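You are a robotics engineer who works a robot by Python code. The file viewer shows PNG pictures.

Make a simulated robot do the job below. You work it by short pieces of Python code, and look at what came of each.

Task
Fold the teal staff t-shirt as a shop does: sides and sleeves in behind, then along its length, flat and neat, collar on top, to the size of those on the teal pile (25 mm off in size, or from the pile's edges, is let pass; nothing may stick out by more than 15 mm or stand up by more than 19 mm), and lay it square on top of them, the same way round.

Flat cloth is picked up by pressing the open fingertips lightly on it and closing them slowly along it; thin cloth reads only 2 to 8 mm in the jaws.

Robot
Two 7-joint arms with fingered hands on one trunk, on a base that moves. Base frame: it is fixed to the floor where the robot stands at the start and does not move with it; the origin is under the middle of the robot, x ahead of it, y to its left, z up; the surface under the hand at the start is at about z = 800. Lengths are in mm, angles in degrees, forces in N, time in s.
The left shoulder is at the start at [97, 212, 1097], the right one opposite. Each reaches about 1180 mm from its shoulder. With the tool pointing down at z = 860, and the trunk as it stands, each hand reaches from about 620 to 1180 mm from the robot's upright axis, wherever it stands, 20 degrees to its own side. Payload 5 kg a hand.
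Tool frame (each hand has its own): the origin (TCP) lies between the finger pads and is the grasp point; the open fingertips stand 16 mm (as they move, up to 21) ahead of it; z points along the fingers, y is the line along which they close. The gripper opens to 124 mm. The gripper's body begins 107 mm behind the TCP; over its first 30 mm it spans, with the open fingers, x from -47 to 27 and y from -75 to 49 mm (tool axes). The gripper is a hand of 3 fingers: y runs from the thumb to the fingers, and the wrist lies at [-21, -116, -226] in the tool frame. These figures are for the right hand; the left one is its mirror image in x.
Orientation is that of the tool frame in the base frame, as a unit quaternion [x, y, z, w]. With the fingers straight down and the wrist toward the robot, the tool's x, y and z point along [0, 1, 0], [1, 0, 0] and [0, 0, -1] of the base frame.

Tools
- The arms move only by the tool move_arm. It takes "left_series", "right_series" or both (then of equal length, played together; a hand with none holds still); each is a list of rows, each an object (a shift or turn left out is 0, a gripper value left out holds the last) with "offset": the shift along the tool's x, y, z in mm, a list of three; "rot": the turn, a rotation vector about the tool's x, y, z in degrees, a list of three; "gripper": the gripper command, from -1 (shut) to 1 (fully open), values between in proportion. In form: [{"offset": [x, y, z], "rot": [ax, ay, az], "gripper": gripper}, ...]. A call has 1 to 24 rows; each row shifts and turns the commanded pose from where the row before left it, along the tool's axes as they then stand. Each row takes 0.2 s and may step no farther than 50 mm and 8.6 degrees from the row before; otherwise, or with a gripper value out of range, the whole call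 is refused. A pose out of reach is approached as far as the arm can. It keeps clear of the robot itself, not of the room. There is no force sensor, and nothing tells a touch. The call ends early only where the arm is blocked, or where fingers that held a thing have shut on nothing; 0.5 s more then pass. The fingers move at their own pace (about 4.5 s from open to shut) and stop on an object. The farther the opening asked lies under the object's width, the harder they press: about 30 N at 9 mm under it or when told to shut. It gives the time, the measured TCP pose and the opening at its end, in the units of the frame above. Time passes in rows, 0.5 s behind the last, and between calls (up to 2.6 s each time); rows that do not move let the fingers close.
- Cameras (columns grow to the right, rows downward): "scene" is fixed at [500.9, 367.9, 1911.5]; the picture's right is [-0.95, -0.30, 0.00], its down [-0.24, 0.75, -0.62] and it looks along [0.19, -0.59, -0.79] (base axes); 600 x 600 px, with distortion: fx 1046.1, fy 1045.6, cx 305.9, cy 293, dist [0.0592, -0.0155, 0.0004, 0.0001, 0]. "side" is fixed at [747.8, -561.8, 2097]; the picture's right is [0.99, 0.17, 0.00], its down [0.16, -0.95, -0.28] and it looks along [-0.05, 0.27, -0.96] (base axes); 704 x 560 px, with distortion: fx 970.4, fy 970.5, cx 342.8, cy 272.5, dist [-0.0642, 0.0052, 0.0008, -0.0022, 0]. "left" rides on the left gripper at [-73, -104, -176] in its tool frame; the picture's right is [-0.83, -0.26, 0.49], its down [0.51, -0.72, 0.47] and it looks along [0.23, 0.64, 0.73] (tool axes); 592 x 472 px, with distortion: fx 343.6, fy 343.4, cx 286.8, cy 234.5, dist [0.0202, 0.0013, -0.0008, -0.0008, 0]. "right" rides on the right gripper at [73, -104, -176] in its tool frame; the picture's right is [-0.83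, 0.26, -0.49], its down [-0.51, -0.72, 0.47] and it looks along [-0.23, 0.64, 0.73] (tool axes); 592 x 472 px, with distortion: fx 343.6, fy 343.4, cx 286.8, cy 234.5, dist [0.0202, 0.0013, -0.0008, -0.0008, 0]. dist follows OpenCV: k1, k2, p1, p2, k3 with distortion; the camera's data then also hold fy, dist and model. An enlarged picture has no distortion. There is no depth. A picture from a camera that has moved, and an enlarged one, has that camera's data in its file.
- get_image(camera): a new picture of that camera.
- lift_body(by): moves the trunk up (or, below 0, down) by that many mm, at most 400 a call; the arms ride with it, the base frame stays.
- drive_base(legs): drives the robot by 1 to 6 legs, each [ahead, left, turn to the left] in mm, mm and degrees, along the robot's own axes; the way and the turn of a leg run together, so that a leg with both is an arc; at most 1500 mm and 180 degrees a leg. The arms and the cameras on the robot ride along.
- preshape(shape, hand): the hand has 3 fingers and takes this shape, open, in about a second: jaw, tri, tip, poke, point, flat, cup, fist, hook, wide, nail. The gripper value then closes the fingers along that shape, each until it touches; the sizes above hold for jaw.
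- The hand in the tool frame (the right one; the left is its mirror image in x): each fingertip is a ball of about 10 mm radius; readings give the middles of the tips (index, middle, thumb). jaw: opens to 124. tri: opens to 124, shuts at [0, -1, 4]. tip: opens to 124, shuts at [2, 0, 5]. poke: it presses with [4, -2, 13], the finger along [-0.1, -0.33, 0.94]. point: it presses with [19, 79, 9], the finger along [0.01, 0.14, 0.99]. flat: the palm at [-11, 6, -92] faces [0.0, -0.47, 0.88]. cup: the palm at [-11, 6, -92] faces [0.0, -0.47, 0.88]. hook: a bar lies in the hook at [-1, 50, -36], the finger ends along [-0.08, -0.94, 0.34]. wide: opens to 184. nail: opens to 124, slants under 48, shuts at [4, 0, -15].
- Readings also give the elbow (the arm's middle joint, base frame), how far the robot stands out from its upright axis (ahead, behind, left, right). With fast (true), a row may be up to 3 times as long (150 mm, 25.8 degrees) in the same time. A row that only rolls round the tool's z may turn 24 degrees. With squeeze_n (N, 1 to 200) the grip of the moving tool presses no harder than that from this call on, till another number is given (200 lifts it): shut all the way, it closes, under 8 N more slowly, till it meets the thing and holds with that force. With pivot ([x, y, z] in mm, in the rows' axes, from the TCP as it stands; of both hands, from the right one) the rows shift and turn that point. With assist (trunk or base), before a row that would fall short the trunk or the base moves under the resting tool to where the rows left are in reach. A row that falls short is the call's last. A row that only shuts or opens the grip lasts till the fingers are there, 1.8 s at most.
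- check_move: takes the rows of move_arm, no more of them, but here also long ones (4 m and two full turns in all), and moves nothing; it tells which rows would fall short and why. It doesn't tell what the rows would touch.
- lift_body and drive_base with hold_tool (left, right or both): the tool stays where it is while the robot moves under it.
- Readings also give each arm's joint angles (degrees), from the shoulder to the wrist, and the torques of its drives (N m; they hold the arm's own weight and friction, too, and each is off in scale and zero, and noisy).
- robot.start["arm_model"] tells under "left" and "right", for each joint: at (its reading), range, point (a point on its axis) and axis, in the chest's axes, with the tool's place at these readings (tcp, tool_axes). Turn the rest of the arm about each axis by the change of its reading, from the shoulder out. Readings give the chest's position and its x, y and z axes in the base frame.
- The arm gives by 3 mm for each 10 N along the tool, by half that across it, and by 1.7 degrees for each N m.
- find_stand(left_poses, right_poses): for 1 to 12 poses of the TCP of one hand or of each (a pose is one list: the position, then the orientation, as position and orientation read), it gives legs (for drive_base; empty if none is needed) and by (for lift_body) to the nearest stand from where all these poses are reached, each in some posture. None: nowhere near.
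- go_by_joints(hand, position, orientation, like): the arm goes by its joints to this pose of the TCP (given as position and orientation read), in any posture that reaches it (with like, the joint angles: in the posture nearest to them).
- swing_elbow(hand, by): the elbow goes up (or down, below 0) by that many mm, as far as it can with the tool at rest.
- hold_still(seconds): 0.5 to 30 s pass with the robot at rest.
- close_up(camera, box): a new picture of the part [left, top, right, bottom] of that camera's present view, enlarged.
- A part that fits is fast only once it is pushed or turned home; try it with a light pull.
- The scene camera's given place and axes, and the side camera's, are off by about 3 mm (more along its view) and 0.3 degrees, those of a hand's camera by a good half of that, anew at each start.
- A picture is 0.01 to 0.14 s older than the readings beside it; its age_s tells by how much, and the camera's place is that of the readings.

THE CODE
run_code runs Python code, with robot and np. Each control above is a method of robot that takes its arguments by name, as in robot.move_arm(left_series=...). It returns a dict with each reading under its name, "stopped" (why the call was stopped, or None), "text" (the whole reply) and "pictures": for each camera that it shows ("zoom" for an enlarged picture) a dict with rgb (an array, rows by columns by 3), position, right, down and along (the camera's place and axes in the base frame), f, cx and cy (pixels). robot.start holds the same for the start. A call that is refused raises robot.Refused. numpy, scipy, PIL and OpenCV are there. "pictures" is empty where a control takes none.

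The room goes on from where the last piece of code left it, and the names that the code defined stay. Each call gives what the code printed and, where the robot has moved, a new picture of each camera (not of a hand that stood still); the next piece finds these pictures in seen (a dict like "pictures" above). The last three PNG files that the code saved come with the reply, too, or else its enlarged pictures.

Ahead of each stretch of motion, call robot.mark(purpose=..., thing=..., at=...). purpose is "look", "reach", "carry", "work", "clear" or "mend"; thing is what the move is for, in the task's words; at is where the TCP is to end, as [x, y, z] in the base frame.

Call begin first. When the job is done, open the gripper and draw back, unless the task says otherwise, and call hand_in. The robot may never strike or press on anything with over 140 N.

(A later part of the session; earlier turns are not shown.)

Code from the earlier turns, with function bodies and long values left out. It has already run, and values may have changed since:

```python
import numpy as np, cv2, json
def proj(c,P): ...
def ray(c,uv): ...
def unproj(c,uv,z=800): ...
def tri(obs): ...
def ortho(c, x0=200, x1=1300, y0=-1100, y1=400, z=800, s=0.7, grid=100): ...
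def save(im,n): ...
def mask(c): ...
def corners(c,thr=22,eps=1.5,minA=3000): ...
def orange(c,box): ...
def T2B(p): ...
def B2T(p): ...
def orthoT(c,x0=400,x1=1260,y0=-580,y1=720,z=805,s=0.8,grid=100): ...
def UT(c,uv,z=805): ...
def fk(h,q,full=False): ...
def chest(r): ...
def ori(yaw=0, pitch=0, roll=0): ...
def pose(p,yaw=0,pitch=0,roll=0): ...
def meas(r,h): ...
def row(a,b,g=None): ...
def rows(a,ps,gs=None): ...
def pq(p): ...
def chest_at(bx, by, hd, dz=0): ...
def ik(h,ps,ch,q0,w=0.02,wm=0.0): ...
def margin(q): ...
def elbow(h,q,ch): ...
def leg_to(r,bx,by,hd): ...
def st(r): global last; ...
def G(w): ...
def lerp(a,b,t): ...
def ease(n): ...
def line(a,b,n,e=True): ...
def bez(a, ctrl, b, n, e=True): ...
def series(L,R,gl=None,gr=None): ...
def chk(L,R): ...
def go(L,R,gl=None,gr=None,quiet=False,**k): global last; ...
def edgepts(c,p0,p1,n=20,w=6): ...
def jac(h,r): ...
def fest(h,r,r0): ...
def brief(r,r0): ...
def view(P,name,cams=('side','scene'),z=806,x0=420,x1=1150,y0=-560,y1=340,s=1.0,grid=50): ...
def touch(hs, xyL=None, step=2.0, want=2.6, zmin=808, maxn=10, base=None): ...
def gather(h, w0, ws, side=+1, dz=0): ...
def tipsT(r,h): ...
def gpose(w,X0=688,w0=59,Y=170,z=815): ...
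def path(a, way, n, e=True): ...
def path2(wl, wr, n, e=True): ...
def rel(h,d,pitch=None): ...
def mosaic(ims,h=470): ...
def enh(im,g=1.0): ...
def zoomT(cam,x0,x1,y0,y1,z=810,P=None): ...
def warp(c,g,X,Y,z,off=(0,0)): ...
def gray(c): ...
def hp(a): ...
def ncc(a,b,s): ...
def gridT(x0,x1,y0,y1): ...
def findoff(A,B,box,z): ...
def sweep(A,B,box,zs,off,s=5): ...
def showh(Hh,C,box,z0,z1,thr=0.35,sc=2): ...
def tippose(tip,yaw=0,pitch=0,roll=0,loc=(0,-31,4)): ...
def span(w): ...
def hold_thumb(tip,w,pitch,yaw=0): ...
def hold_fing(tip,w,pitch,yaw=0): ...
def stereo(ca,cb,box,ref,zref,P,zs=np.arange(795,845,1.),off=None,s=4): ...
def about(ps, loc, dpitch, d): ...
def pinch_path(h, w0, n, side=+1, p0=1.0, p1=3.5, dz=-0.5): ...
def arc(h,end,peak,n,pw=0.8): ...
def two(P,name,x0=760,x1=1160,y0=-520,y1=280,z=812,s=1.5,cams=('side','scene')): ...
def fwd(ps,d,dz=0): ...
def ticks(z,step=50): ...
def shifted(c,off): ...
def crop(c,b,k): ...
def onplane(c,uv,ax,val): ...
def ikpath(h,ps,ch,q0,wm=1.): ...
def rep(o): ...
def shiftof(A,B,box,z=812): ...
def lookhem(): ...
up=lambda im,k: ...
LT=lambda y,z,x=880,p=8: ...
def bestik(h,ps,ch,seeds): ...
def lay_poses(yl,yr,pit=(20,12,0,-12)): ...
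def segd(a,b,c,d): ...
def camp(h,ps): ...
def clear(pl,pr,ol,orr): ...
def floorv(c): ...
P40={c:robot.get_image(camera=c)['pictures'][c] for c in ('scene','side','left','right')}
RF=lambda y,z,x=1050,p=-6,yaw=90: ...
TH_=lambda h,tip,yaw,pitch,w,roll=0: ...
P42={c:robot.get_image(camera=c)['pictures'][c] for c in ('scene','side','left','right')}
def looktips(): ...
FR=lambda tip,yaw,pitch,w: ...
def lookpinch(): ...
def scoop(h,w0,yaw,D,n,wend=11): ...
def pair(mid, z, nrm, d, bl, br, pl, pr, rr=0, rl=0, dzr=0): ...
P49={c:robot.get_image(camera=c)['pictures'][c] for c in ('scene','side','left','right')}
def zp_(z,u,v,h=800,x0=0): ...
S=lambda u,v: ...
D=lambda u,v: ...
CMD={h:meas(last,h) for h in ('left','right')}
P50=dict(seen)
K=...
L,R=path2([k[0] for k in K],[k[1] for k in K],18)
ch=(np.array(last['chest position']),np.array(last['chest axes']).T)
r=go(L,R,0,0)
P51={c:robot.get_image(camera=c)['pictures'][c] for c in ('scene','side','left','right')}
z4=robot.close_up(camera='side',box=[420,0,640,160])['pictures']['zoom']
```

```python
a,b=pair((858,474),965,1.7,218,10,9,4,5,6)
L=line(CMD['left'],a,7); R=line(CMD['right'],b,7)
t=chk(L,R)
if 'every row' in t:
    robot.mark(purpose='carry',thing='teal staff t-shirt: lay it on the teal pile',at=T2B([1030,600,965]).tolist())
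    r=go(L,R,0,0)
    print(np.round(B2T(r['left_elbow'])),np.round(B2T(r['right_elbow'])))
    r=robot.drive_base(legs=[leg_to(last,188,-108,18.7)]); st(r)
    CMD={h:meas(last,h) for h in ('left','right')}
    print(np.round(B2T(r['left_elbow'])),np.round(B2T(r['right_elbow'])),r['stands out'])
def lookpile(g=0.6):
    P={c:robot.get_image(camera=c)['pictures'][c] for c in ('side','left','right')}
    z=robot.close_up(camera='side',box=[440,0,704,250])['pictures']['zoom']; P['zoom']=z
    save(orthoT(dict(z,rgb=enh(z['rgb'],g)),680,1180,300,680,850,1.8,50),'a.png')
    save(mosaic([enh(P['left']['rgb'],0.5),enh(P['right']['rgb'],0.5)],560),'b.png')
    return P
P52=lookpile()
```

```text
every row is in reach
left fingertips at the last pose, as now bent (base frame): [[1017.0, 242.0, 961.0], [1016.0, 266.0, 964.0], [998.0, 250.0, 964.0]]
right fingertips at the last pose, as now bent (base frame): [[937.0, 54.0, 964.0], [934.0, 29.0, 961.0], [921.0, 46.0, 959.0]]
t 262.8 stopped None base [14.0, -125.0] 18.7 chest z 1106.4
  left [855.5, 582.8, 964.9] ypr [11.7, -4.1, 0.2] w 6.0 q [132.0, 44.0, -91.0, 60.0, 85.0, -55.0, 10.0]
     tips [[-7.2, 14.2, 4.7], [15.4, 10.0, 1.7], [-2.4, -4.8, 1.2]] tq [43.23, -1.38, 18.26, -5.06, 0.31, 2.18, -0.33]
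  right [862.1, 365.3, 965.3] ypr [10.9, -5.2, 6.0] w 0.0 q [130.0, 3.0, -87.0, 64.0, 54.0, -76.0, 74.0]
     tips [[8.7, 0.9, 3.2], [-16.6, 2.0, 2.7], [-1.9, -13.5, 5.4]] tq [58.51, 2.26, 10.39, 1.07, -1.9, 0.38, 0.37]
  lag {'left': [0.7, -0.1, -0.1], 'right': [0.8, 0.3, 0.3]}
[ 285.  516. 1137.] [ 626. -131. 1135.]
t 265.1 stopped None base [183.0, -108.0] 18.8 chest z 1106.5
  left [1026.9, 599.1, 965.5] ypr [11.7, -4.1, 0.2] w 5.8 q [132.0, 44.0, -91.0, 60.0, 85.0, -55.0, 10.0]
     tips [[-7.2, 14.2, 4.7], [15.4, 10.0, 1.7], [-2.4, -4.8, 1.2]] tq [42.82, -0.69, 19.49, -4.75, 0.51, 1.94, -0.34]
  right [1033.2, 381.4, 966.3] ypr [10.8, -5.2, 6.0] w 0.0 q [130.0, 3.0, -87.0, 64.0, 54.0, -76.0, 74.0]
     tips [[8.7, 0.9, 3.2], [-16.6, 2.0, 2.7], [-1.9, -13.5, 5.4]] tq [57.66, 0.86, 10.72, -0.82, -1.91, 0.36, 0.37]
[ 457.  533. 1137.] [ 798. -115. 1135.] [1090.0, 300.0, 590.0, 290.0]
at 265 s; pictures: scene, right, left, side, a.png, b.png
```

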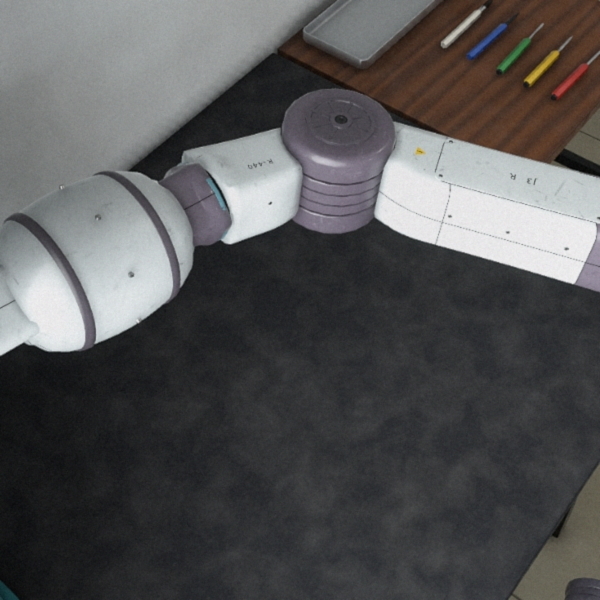

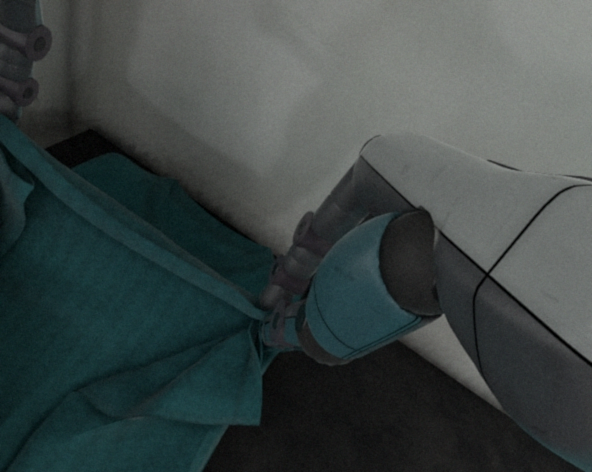

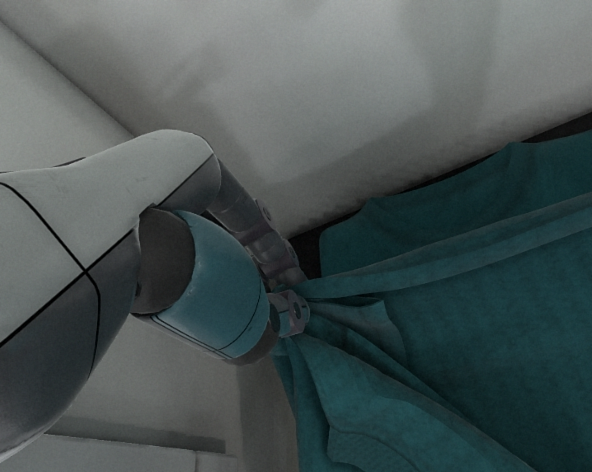

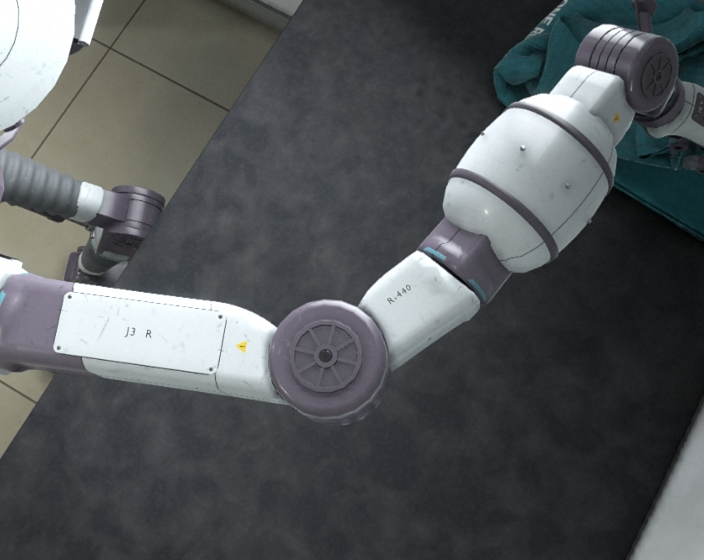

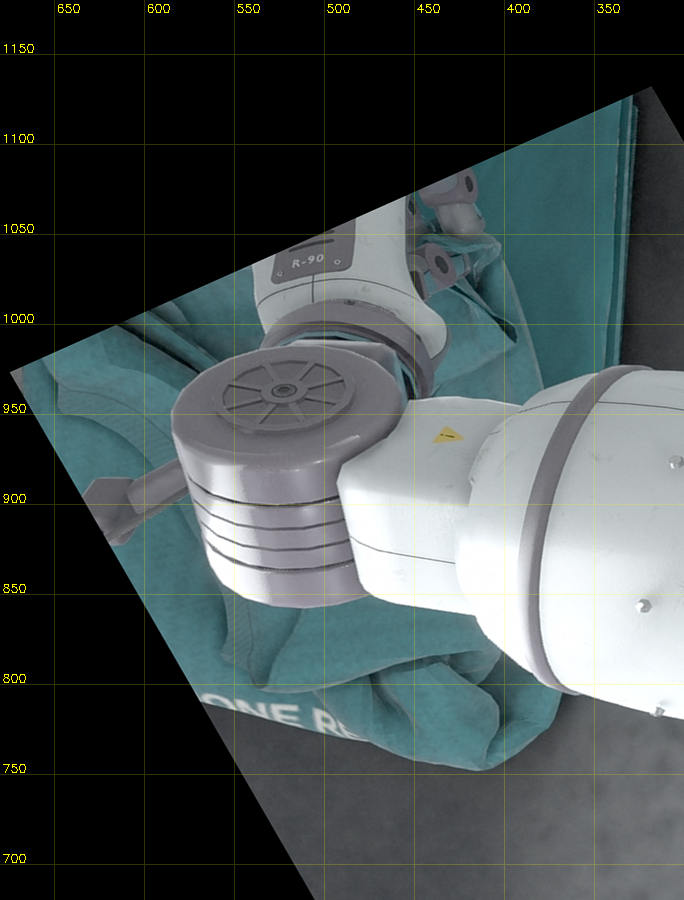

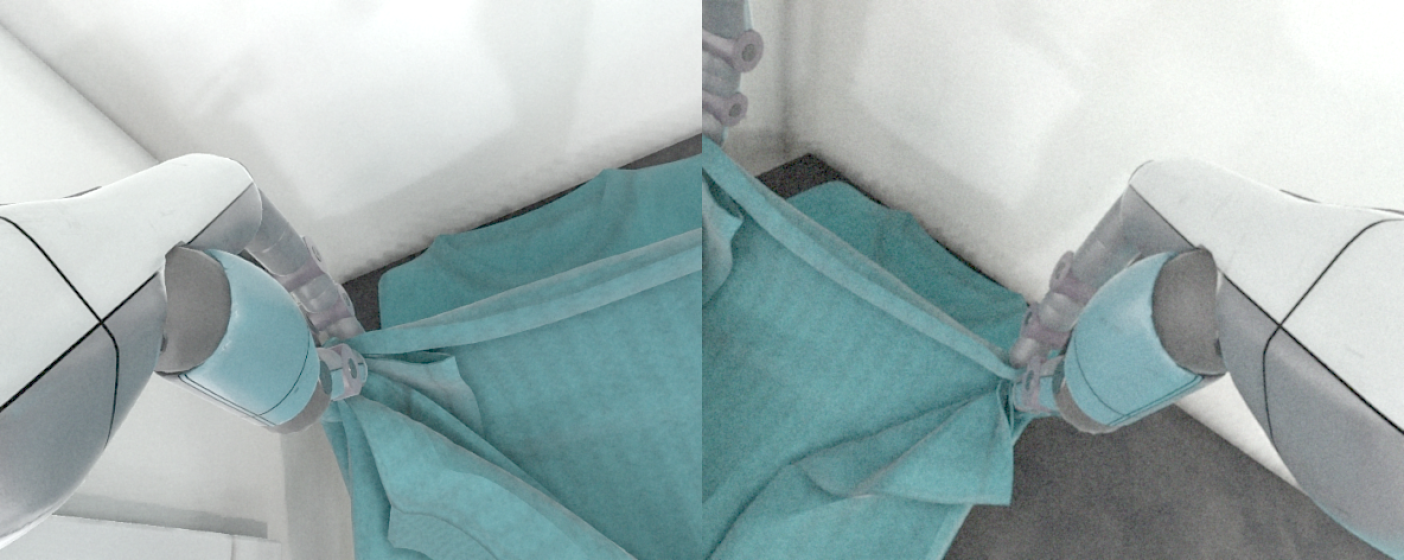

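```python
def ob(c,g=0.5): return orthoT(dict(c,rgb=enh(c['rgb'],g)),980,1260,280,700,838,1.7,50)
zl=zoomT('left',1050,1230,330,640,838,P52); zr=zoomT('right',1050,1230,330,640,838,P52)
save(np.vstack([np.hstack([ob(P51['left']),ob(P51['right'])]),np.hstack([ob(zl),ob(zr)])]),'a.png')
o=lambda c: orthoT(dict(c,rgb=enh(c['rgb'],0.5)),740,1180,280,560,838,2,50)
save(np.hstack([o(P49['side']),o(P51['side']),o(P52['zoom'])]),'b.png')
```

```text
at 265 s; pictures: a.png, b.png
```

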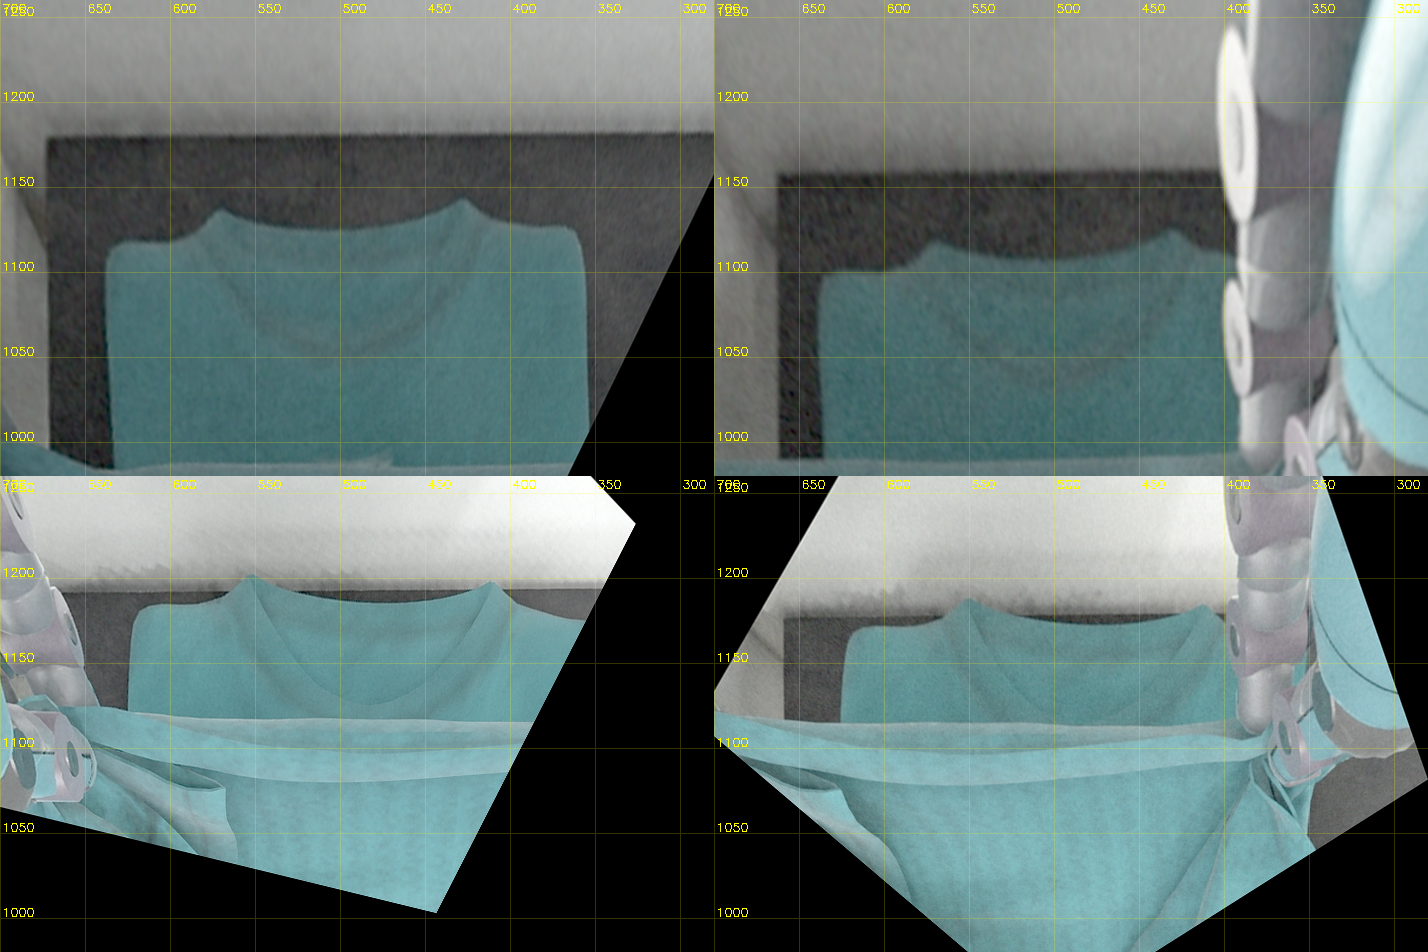

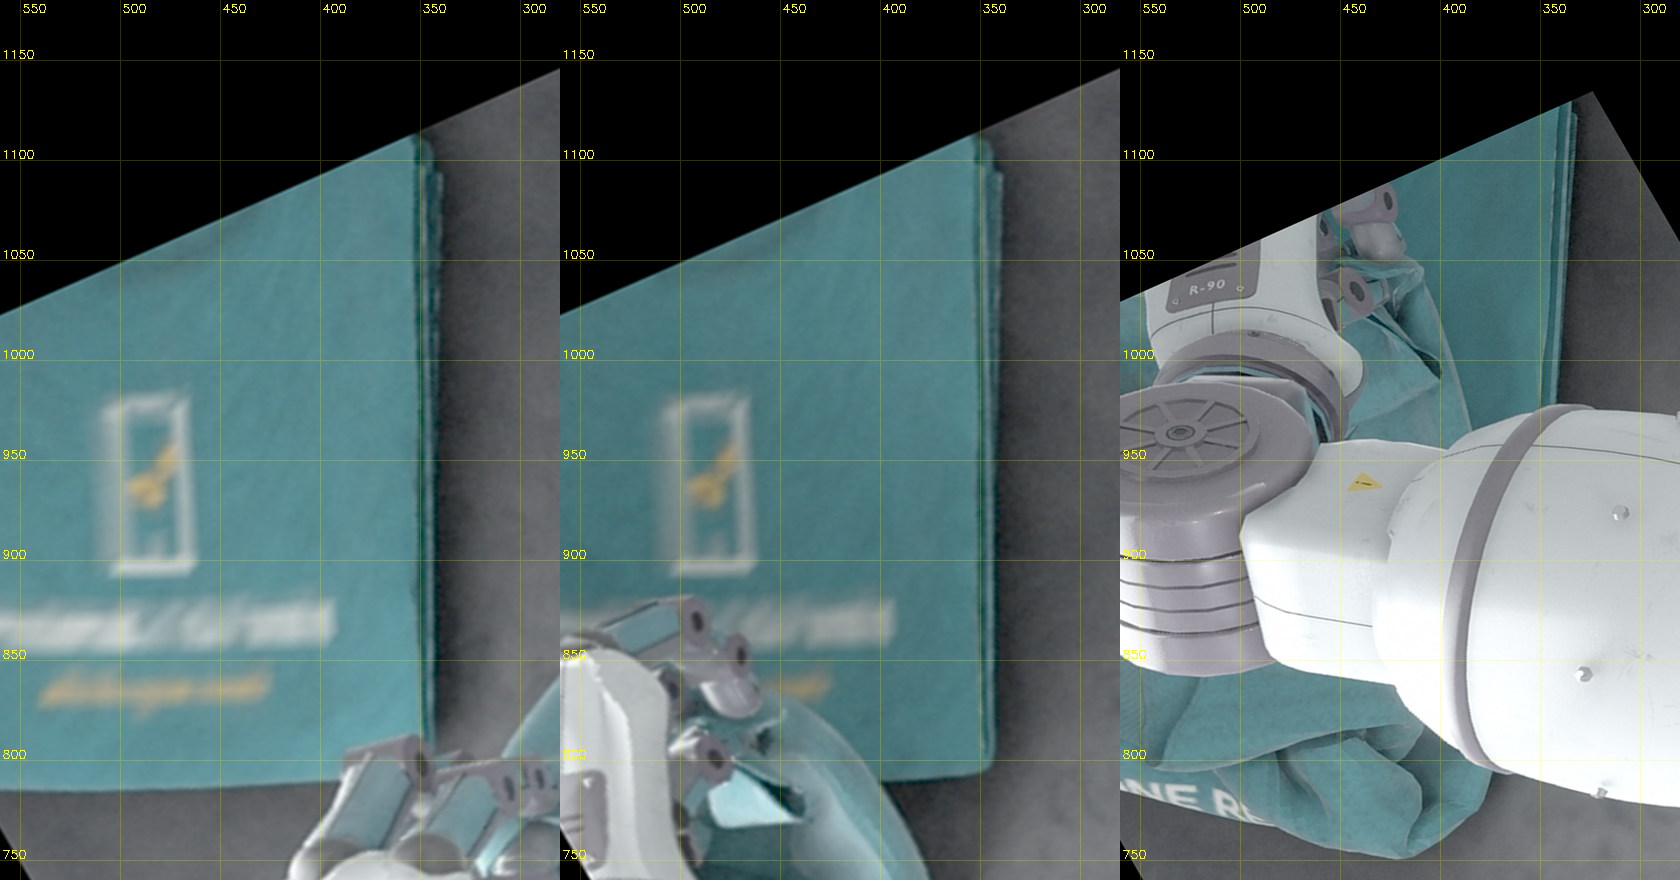

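```python
K=[pair((1024,488),1010,0,218,10,10,8,9,6),pair((1018,484),1058,-1.5,218,11,11,12,13,6)]
L,R=path2([k[0] for k in K],[k[1] for k in K],8)
t=chk(L,R)
if 'every row' in t:
    robot.mark(purpose='mend',thing='teal staff t-shirt: lift its fold onto the pile',at=L[-1][0].tolist())
    r=go(L,R,0,0)
    print(np.round(B2T(r['left_elbow'])),np.round(B2T(r['right_elbow'])))
P53=lookpile()
zl=zoomT('left',1050,1230,330,640,838,P53); zr=zoomT('right',1050,1230,330,640,838,P53)
save(np.hstack([ob(zl),ob(zr)]),'c.png')
```

```text
every row is in reach
left fingertips at the last pose, as now bent (base frame): [[1176.0, 194.0, 1056.0], [1176.0, 218.0, 1058.0], [1158.0, 203.0, 1056.0]]
right fingertips at the last pose, as now bent (base frame): [[1086.0, 10.0, 1056.0], [1083.0, -15.0, 1053.0], [1070.0, 2.0, 1049.0]]
t 267.5 stopped None base [183.0, -108.0] 18.8 chest z 1105.4
  left [1021.2, 593.5, 1057.5] ypr [9.5, -12.1, -0.0] w 5.8 q [136.0, 48.0, -88.0, 65.0, 84.0, -54.0, 11.0]
     tips [[-7.2, 14.2, 4.7], [15.4, 10.0, 1.7], [-2.0, -4.3, 0.1]] tq [40.01, -4.04, 19.22, -3.58, 0.42, 2.41, -0.53]
  right [1015.5, 375.1, 1056.9] ypr [9.7, -12.9, 5.9] w 0.0 q [136.0, 5.0, -86.0, 71.0, 51.0, -80.0, 78.0]
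     tips [[8.7, 0.9, 3.2], [-16.1, 2.6, 3.5], [-1.9, -13.5, 5.4]] tq [55.79, 2.56, 10.78, -1.46, -2.04, 0.35, 0.4]
  lag {'left': [0.3, 0.6, -0.5], 'right': [0.4, 0.1, -1.1]}
[ 429.  546. 1160.] [ 797. -129. 1183.]
at 269 s; pictures: scene, right, left, side, a.png, b.png, c.png
```

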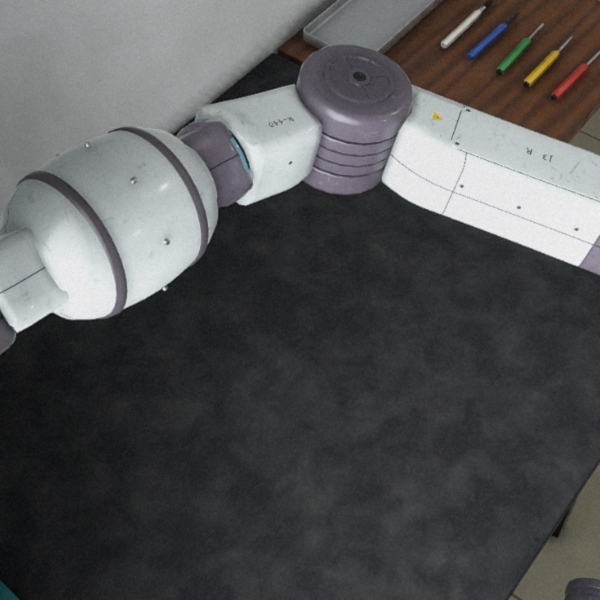

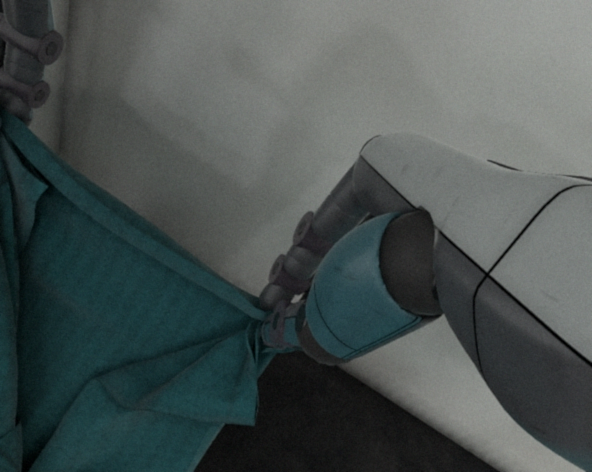

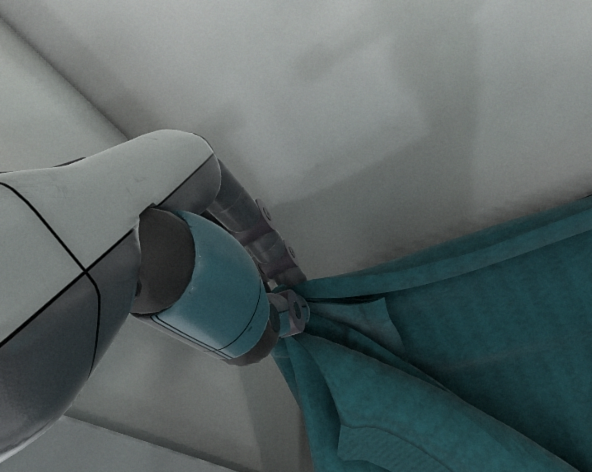

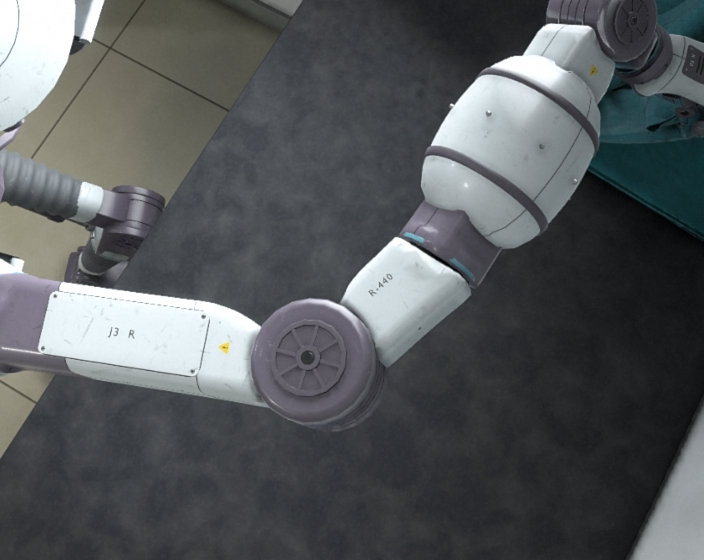

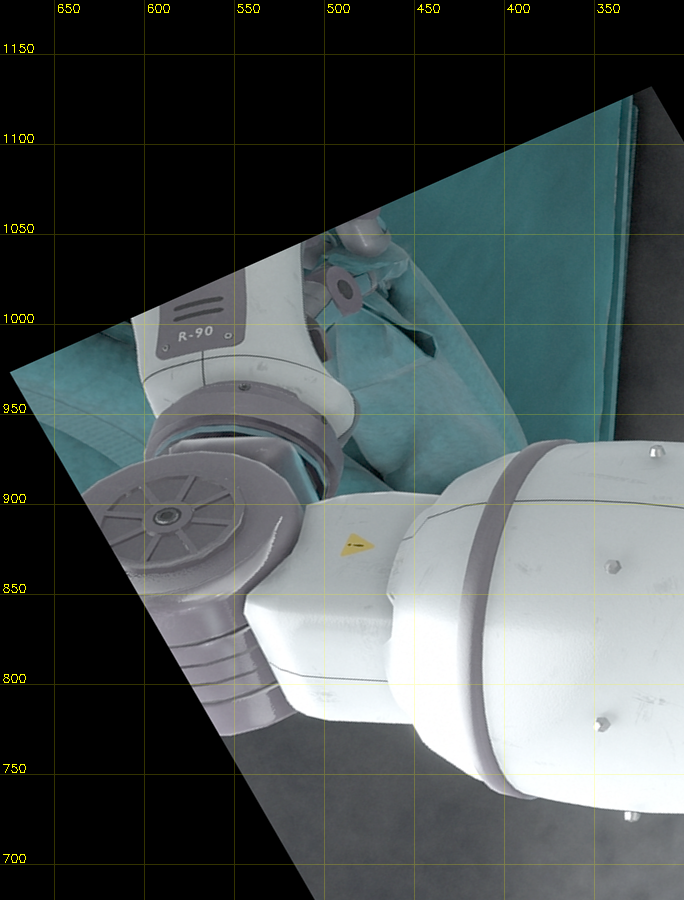

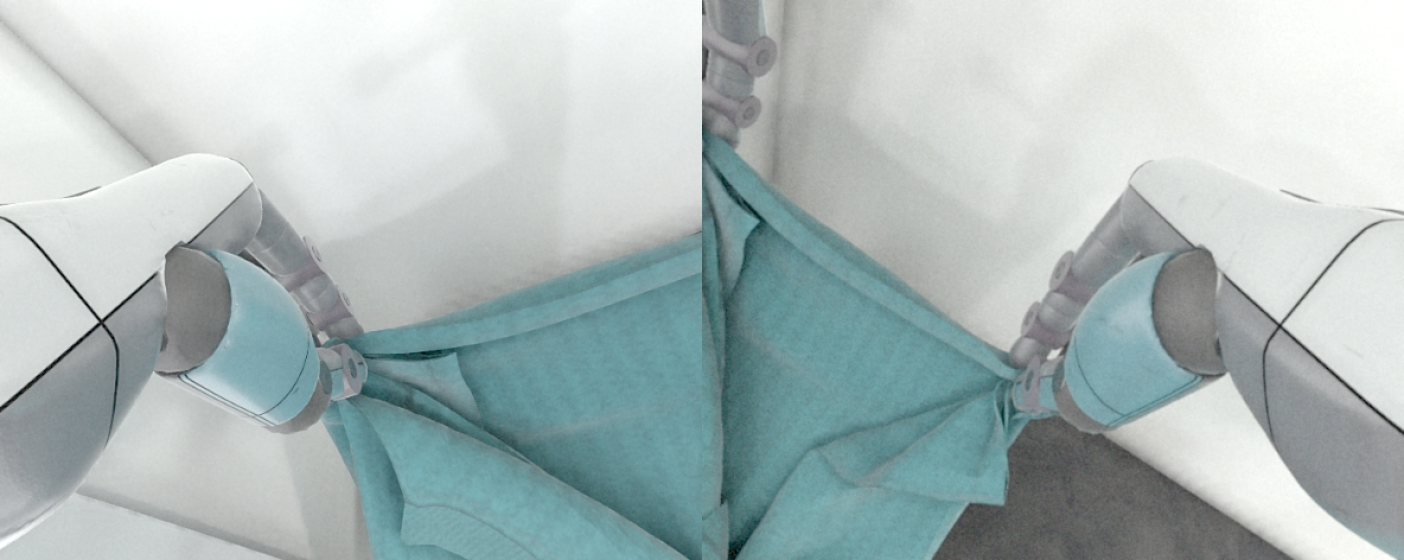

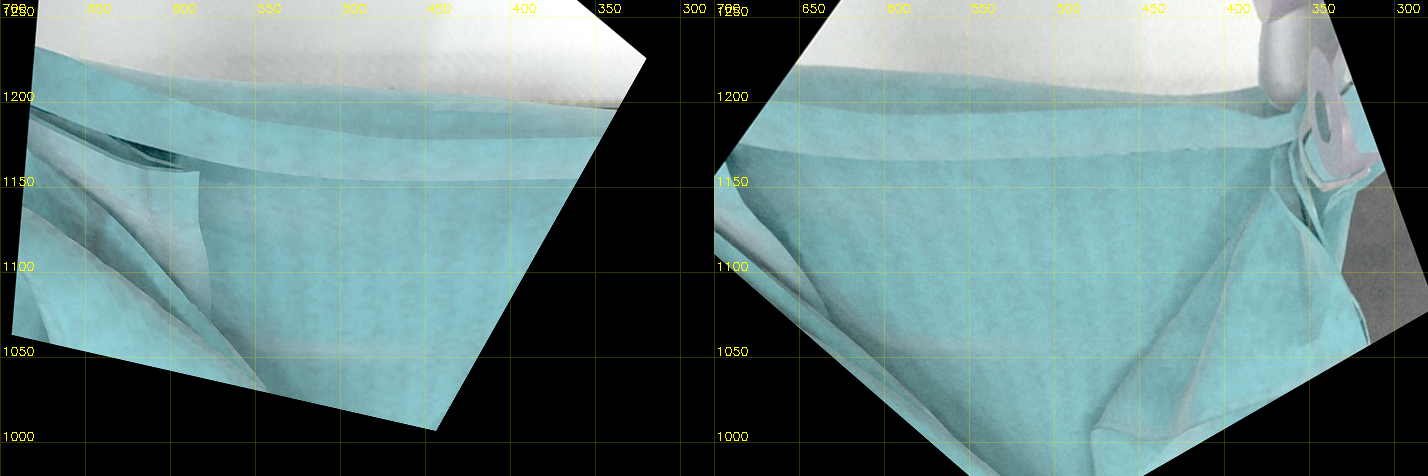

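```python
K=[pair((1074,483),1000,-2.2,218,11,11,13,13,5),pair((1113,481),930,-2.6,219,11,11,14,13,3),pair((1129,480),874,-2.6,220,11,11,14,12,2,0,-4)]
L,R=path2([k[0] for k in K],[k[1] for k in K],14)
t=chk(L,R)
if 'every row' in t:
    robot.mark(purpose='carry',thing='teal staff t-shirt: lay it on the teal pile',at=L[-1][0].tolist())
    r=go(L,R,0,0)
    print(np.round(B2T(r['left_elbow'])),np.round(B2T(r['right_elbow'])),tipsT(last,'left'),tipsT(last,'right'))
P54=lookpile()
zl=zoomT('left',1050,1230,330,640,838,P54); zr=zoomT('right',1050,1230,330,640,838,P54)
save(np.hstack([ob(zl),ob(zr)]),'c.png')
```

```text
every row is in reach
left fingertips at the last pose, as now bent (base frame): [[1281.0, 152.0, 872.0], [1281.0, 175.0, 874.0], [1264.0, 161.0, 872.0]]
right fingertips at the last pose, as now bent (base frame): [[1186.0, -32.0, 867.0], [1183.0, -57.0, 867.0], [1170.0, -40.0, 862.0]]
t 272.0 stopped None base [183.0, -108.0] 18.8 chest z 1107.3
  left [1134.3, 590.1, 873.7] ypr [8.4, -14.1, -0.1] w 5.8 q [122.0, 32.0, -86.0, 41.0, 89.0, -38.0, -3.0]
     tips [[-7.2, 14.2, 4.7], [15.4, 10.0, 1.7], [-2.0, -4.3, 0.1]] tq [47.28, -0.15, 14.86, -4.59, 0.46, 1.95, -0.49]
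  right [1124.4, 370.5, 870.7] ypr [8.3, -12.2, 2.1] w 0.0 q [125.0, -0.0, -93.0, 51.0, 45.0, -66.0, 74.0]
     tips [[8.7, 0.9, 3.2], [-16.1, 2.6, 3.5], [-1.9, -13.5, 5.4]] tq [59.4, 0.06, 8.08, 0.99, -1.68, 0.14, 0.46]
  lag {'left': [0.3, 0.2, -0.3], 'right': [0.4, 0.3, 0.7]}
[ 537.  475. 1073.] [ 788.  -85. 1086.] [[1150.1  585.1  872.6]
 [1142.1  606.8  874.5]
 [1130.5  587.5  872.6]] [[1124.6  379.4  868.1]
 [1130.1  355.2  867.3]
 [1112.8  367.   862.5]]
at 276 s; pictures: scene, right, left, side, a.png, b.png, c.png
```

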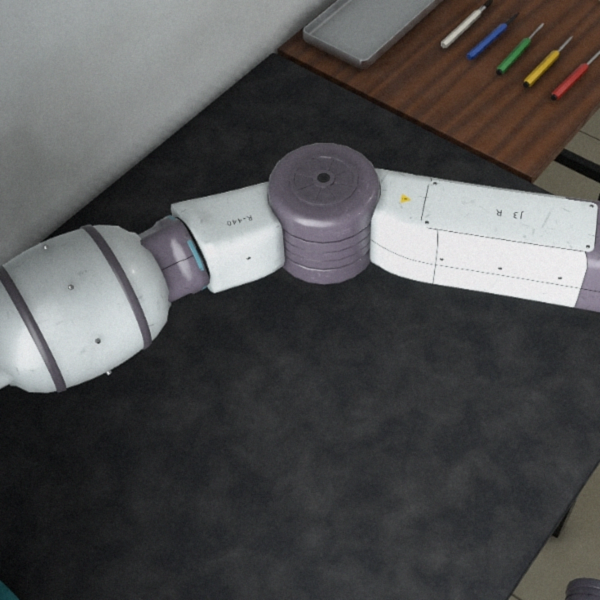

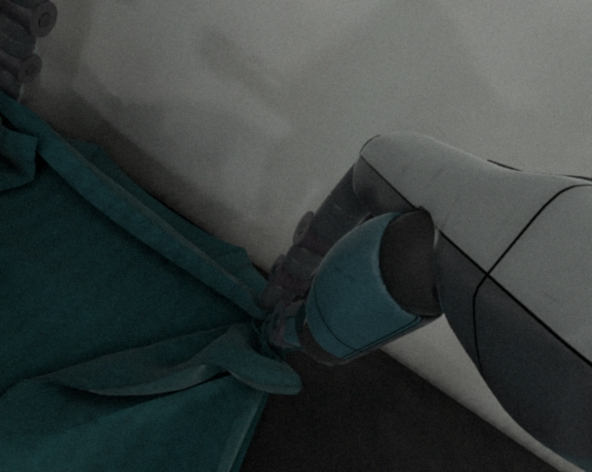

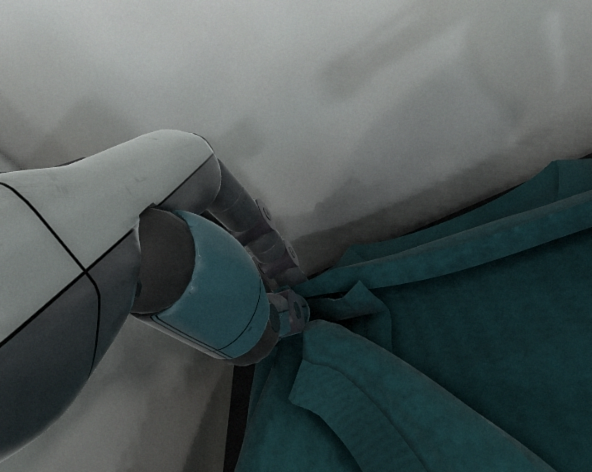

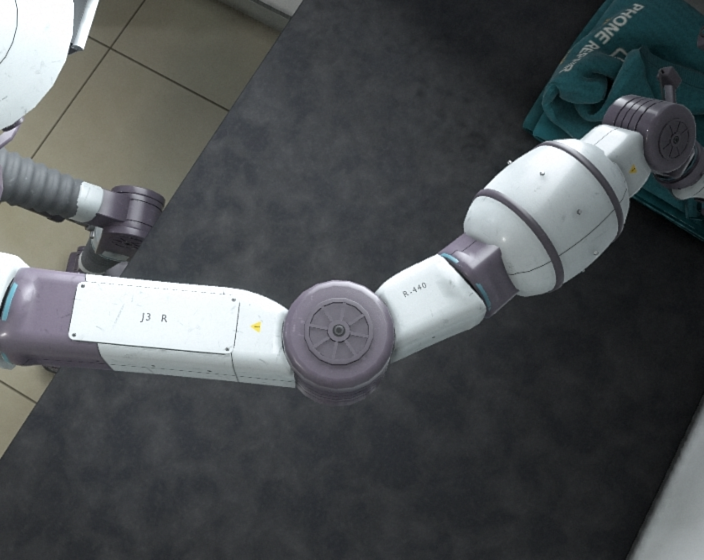

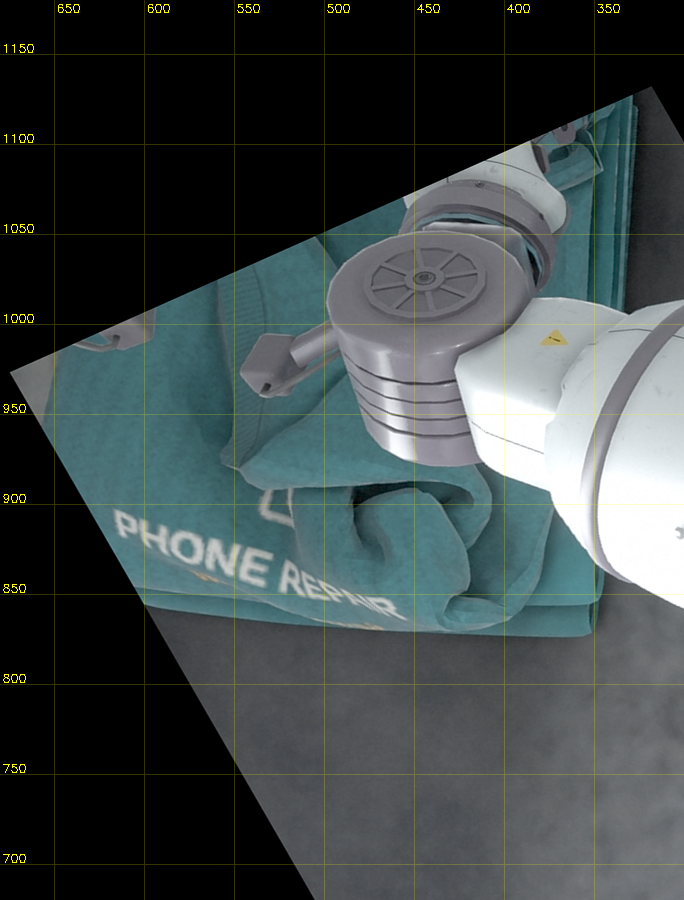

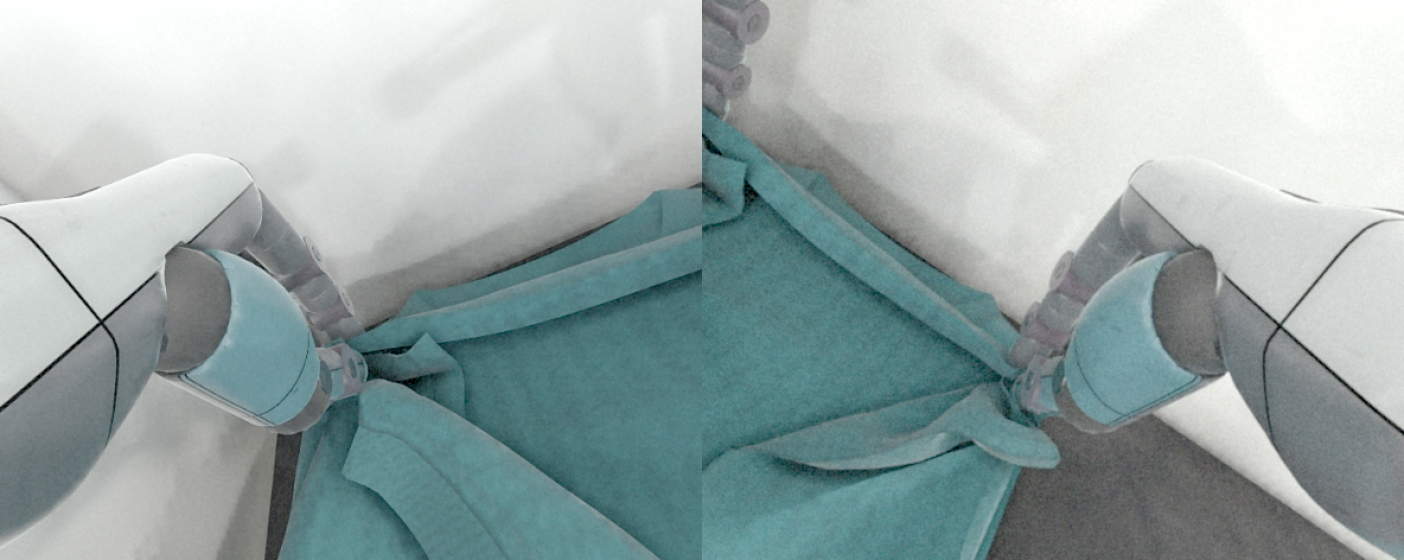

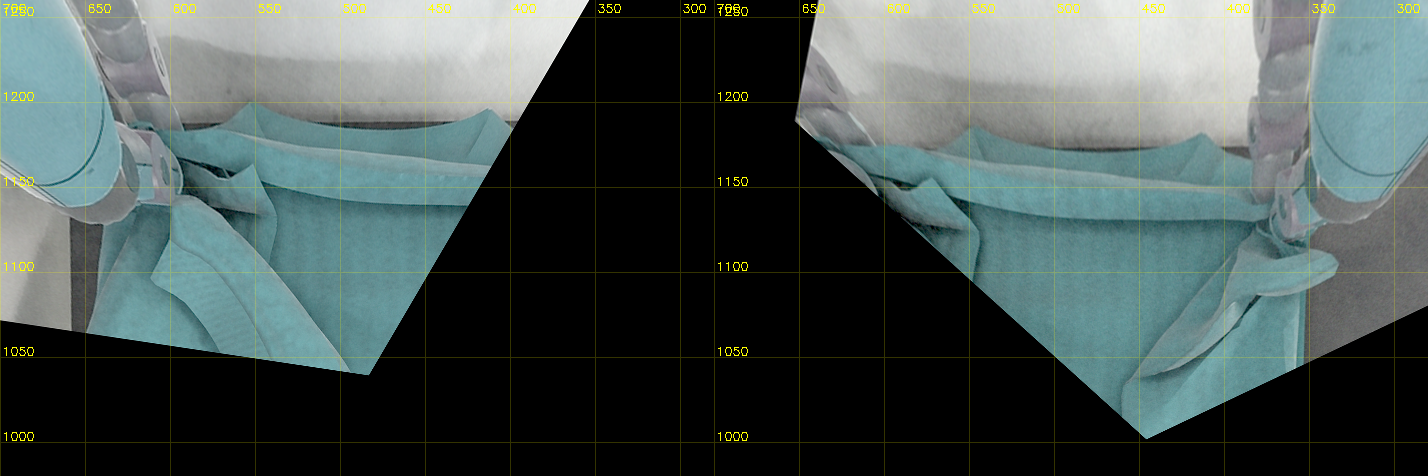

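```python
robot.mark(purpose='mend',thing='teal pile: draw it back to its place',at=T2B([1085,600,862]).tolist())
r0=last
base={h:meas(last,h)[0][2]-CMD[h][0][2] for h in CMD}
a,b=pair((1130,480),867,-2.6,220,11,11,9,5,0,0,-6)
go(line(CMD['left'],a,2),line(CMD['right'],b,2),quiet=True)
print({h:(round(CMD[h][0][2],1),round(meas(last,h)[0][2],1),np.round(fest(h,last,r0),1)) for h in CMD})
touch(['left','right'],step=2.5,want=1.8,zmin=850,maxn=5,base=base)
print(tipsT(last,'left'),tipsT(last,'right'))
```

```text
{'left': (np.float64(867.0), np.float64(868.9), array([ 3.3,  0.5, -1.5])), 'right': (np.float64(861.0), np.float64(863.8), array([-0.7, -1.8,  4.9]))}
[[1150.6  584.5  866.5]
 [1142.7  606.2  868.9]
 [1131.1  586.9  868.1]] [[1124.   378.8  860.7]
 [1129.3  354.5  860.5]
 [1112.   365.4  857.6]]
at 278 s; pictures: scene, right, left, side
```

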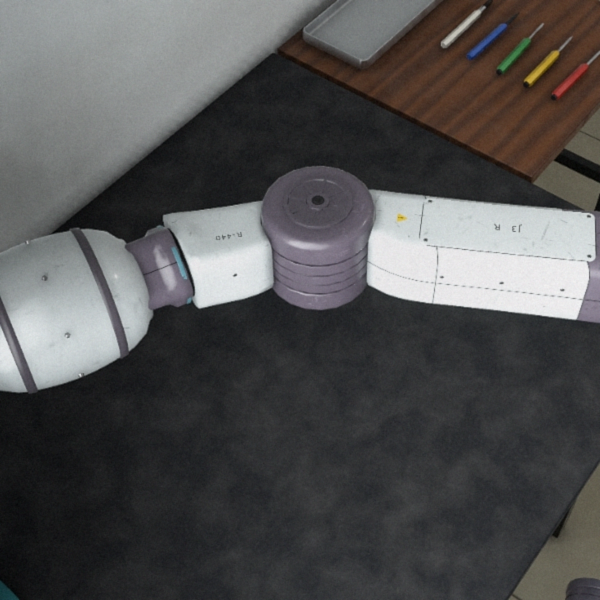

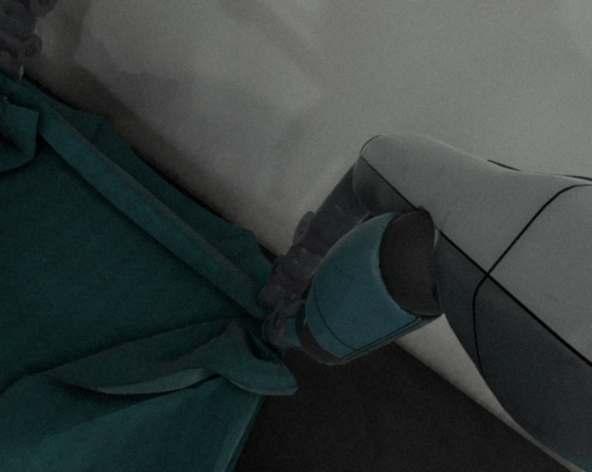

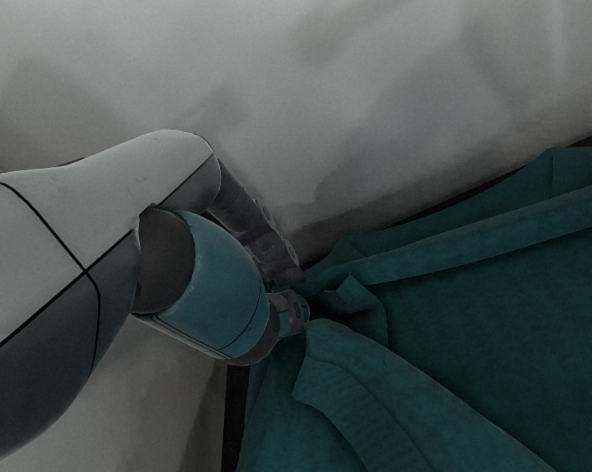

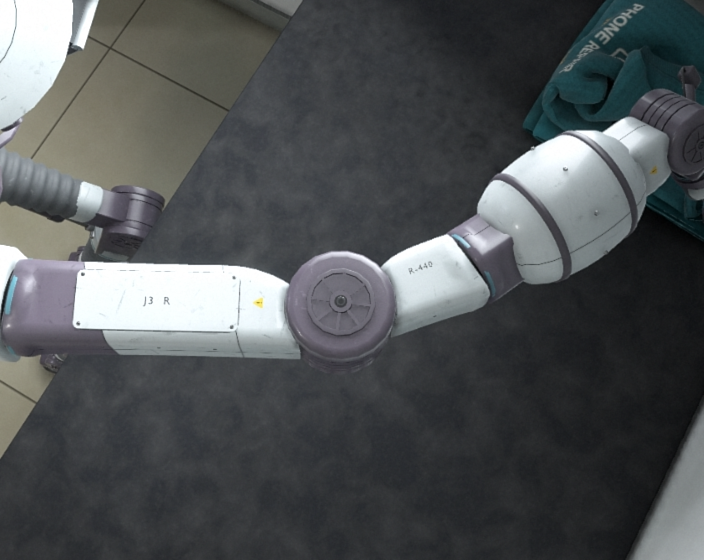

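```python
def pileview(name='a.png',box=(760,1150,310,660),z=838,prev=None):
    zz=robot.close_up(camera='side',box=[470,0,704,250])['pictures']['zoom']
    o=lambda c: orthoT(dict(c,rgb=enh(c['rgb'],0.6)),*box,z,2,25)
    save(o(zz) if prev is None else np.hstack([o(prev),o(zz)]),name); return zz
L=line(CMD['left'],rel('left',[-29,7,-0.5]),5); R=line(CMD['right'],rel('right',[-21,7,0]),5)
r=go(L,R,0,0)
Z55=pileview(prev=P54['zoom'])
```

```text
t 280.6 stopped None base [183.0, -108.0] 18.8 chest z 1107.1
  left [1106.7, 596.7, 867.1] ypr [8.4, -9.1, 0.1] w 5.8 q [123.0, 34.0, -86.0, 43.0, 88.0, -44.0, -2.0]
     tips [[-7.2, 14.2, 4.7], [15.4, 10.0, 1.7], [-2.0, -4.3, 0.1]] tq [45.02, 3.16, 15.65, -2.46, 0.25, 1.6, -0.49]
  right [1104.8, 376.7, 863.1] ypr [8.2, -5.2, 0.2] w 0.0 q [124.0, -4.0, -90.0, 46.0, 51.0, -70.0, 68.0]
     tips [[9.0, 0.6, 4.3], [-16.1, 2.6, 3.5], [-2.8, -13.1, 5.0]] tq [55.81, -2.04, 7.0, 2.67, -0.71, 0.11, 0.42]
  lag {'left': [0.8, -0.2, 0.6], 'right': [0.8, -0.4, 2.1]}
at 281 s; pictures: scene, right, left, side, a.png
```

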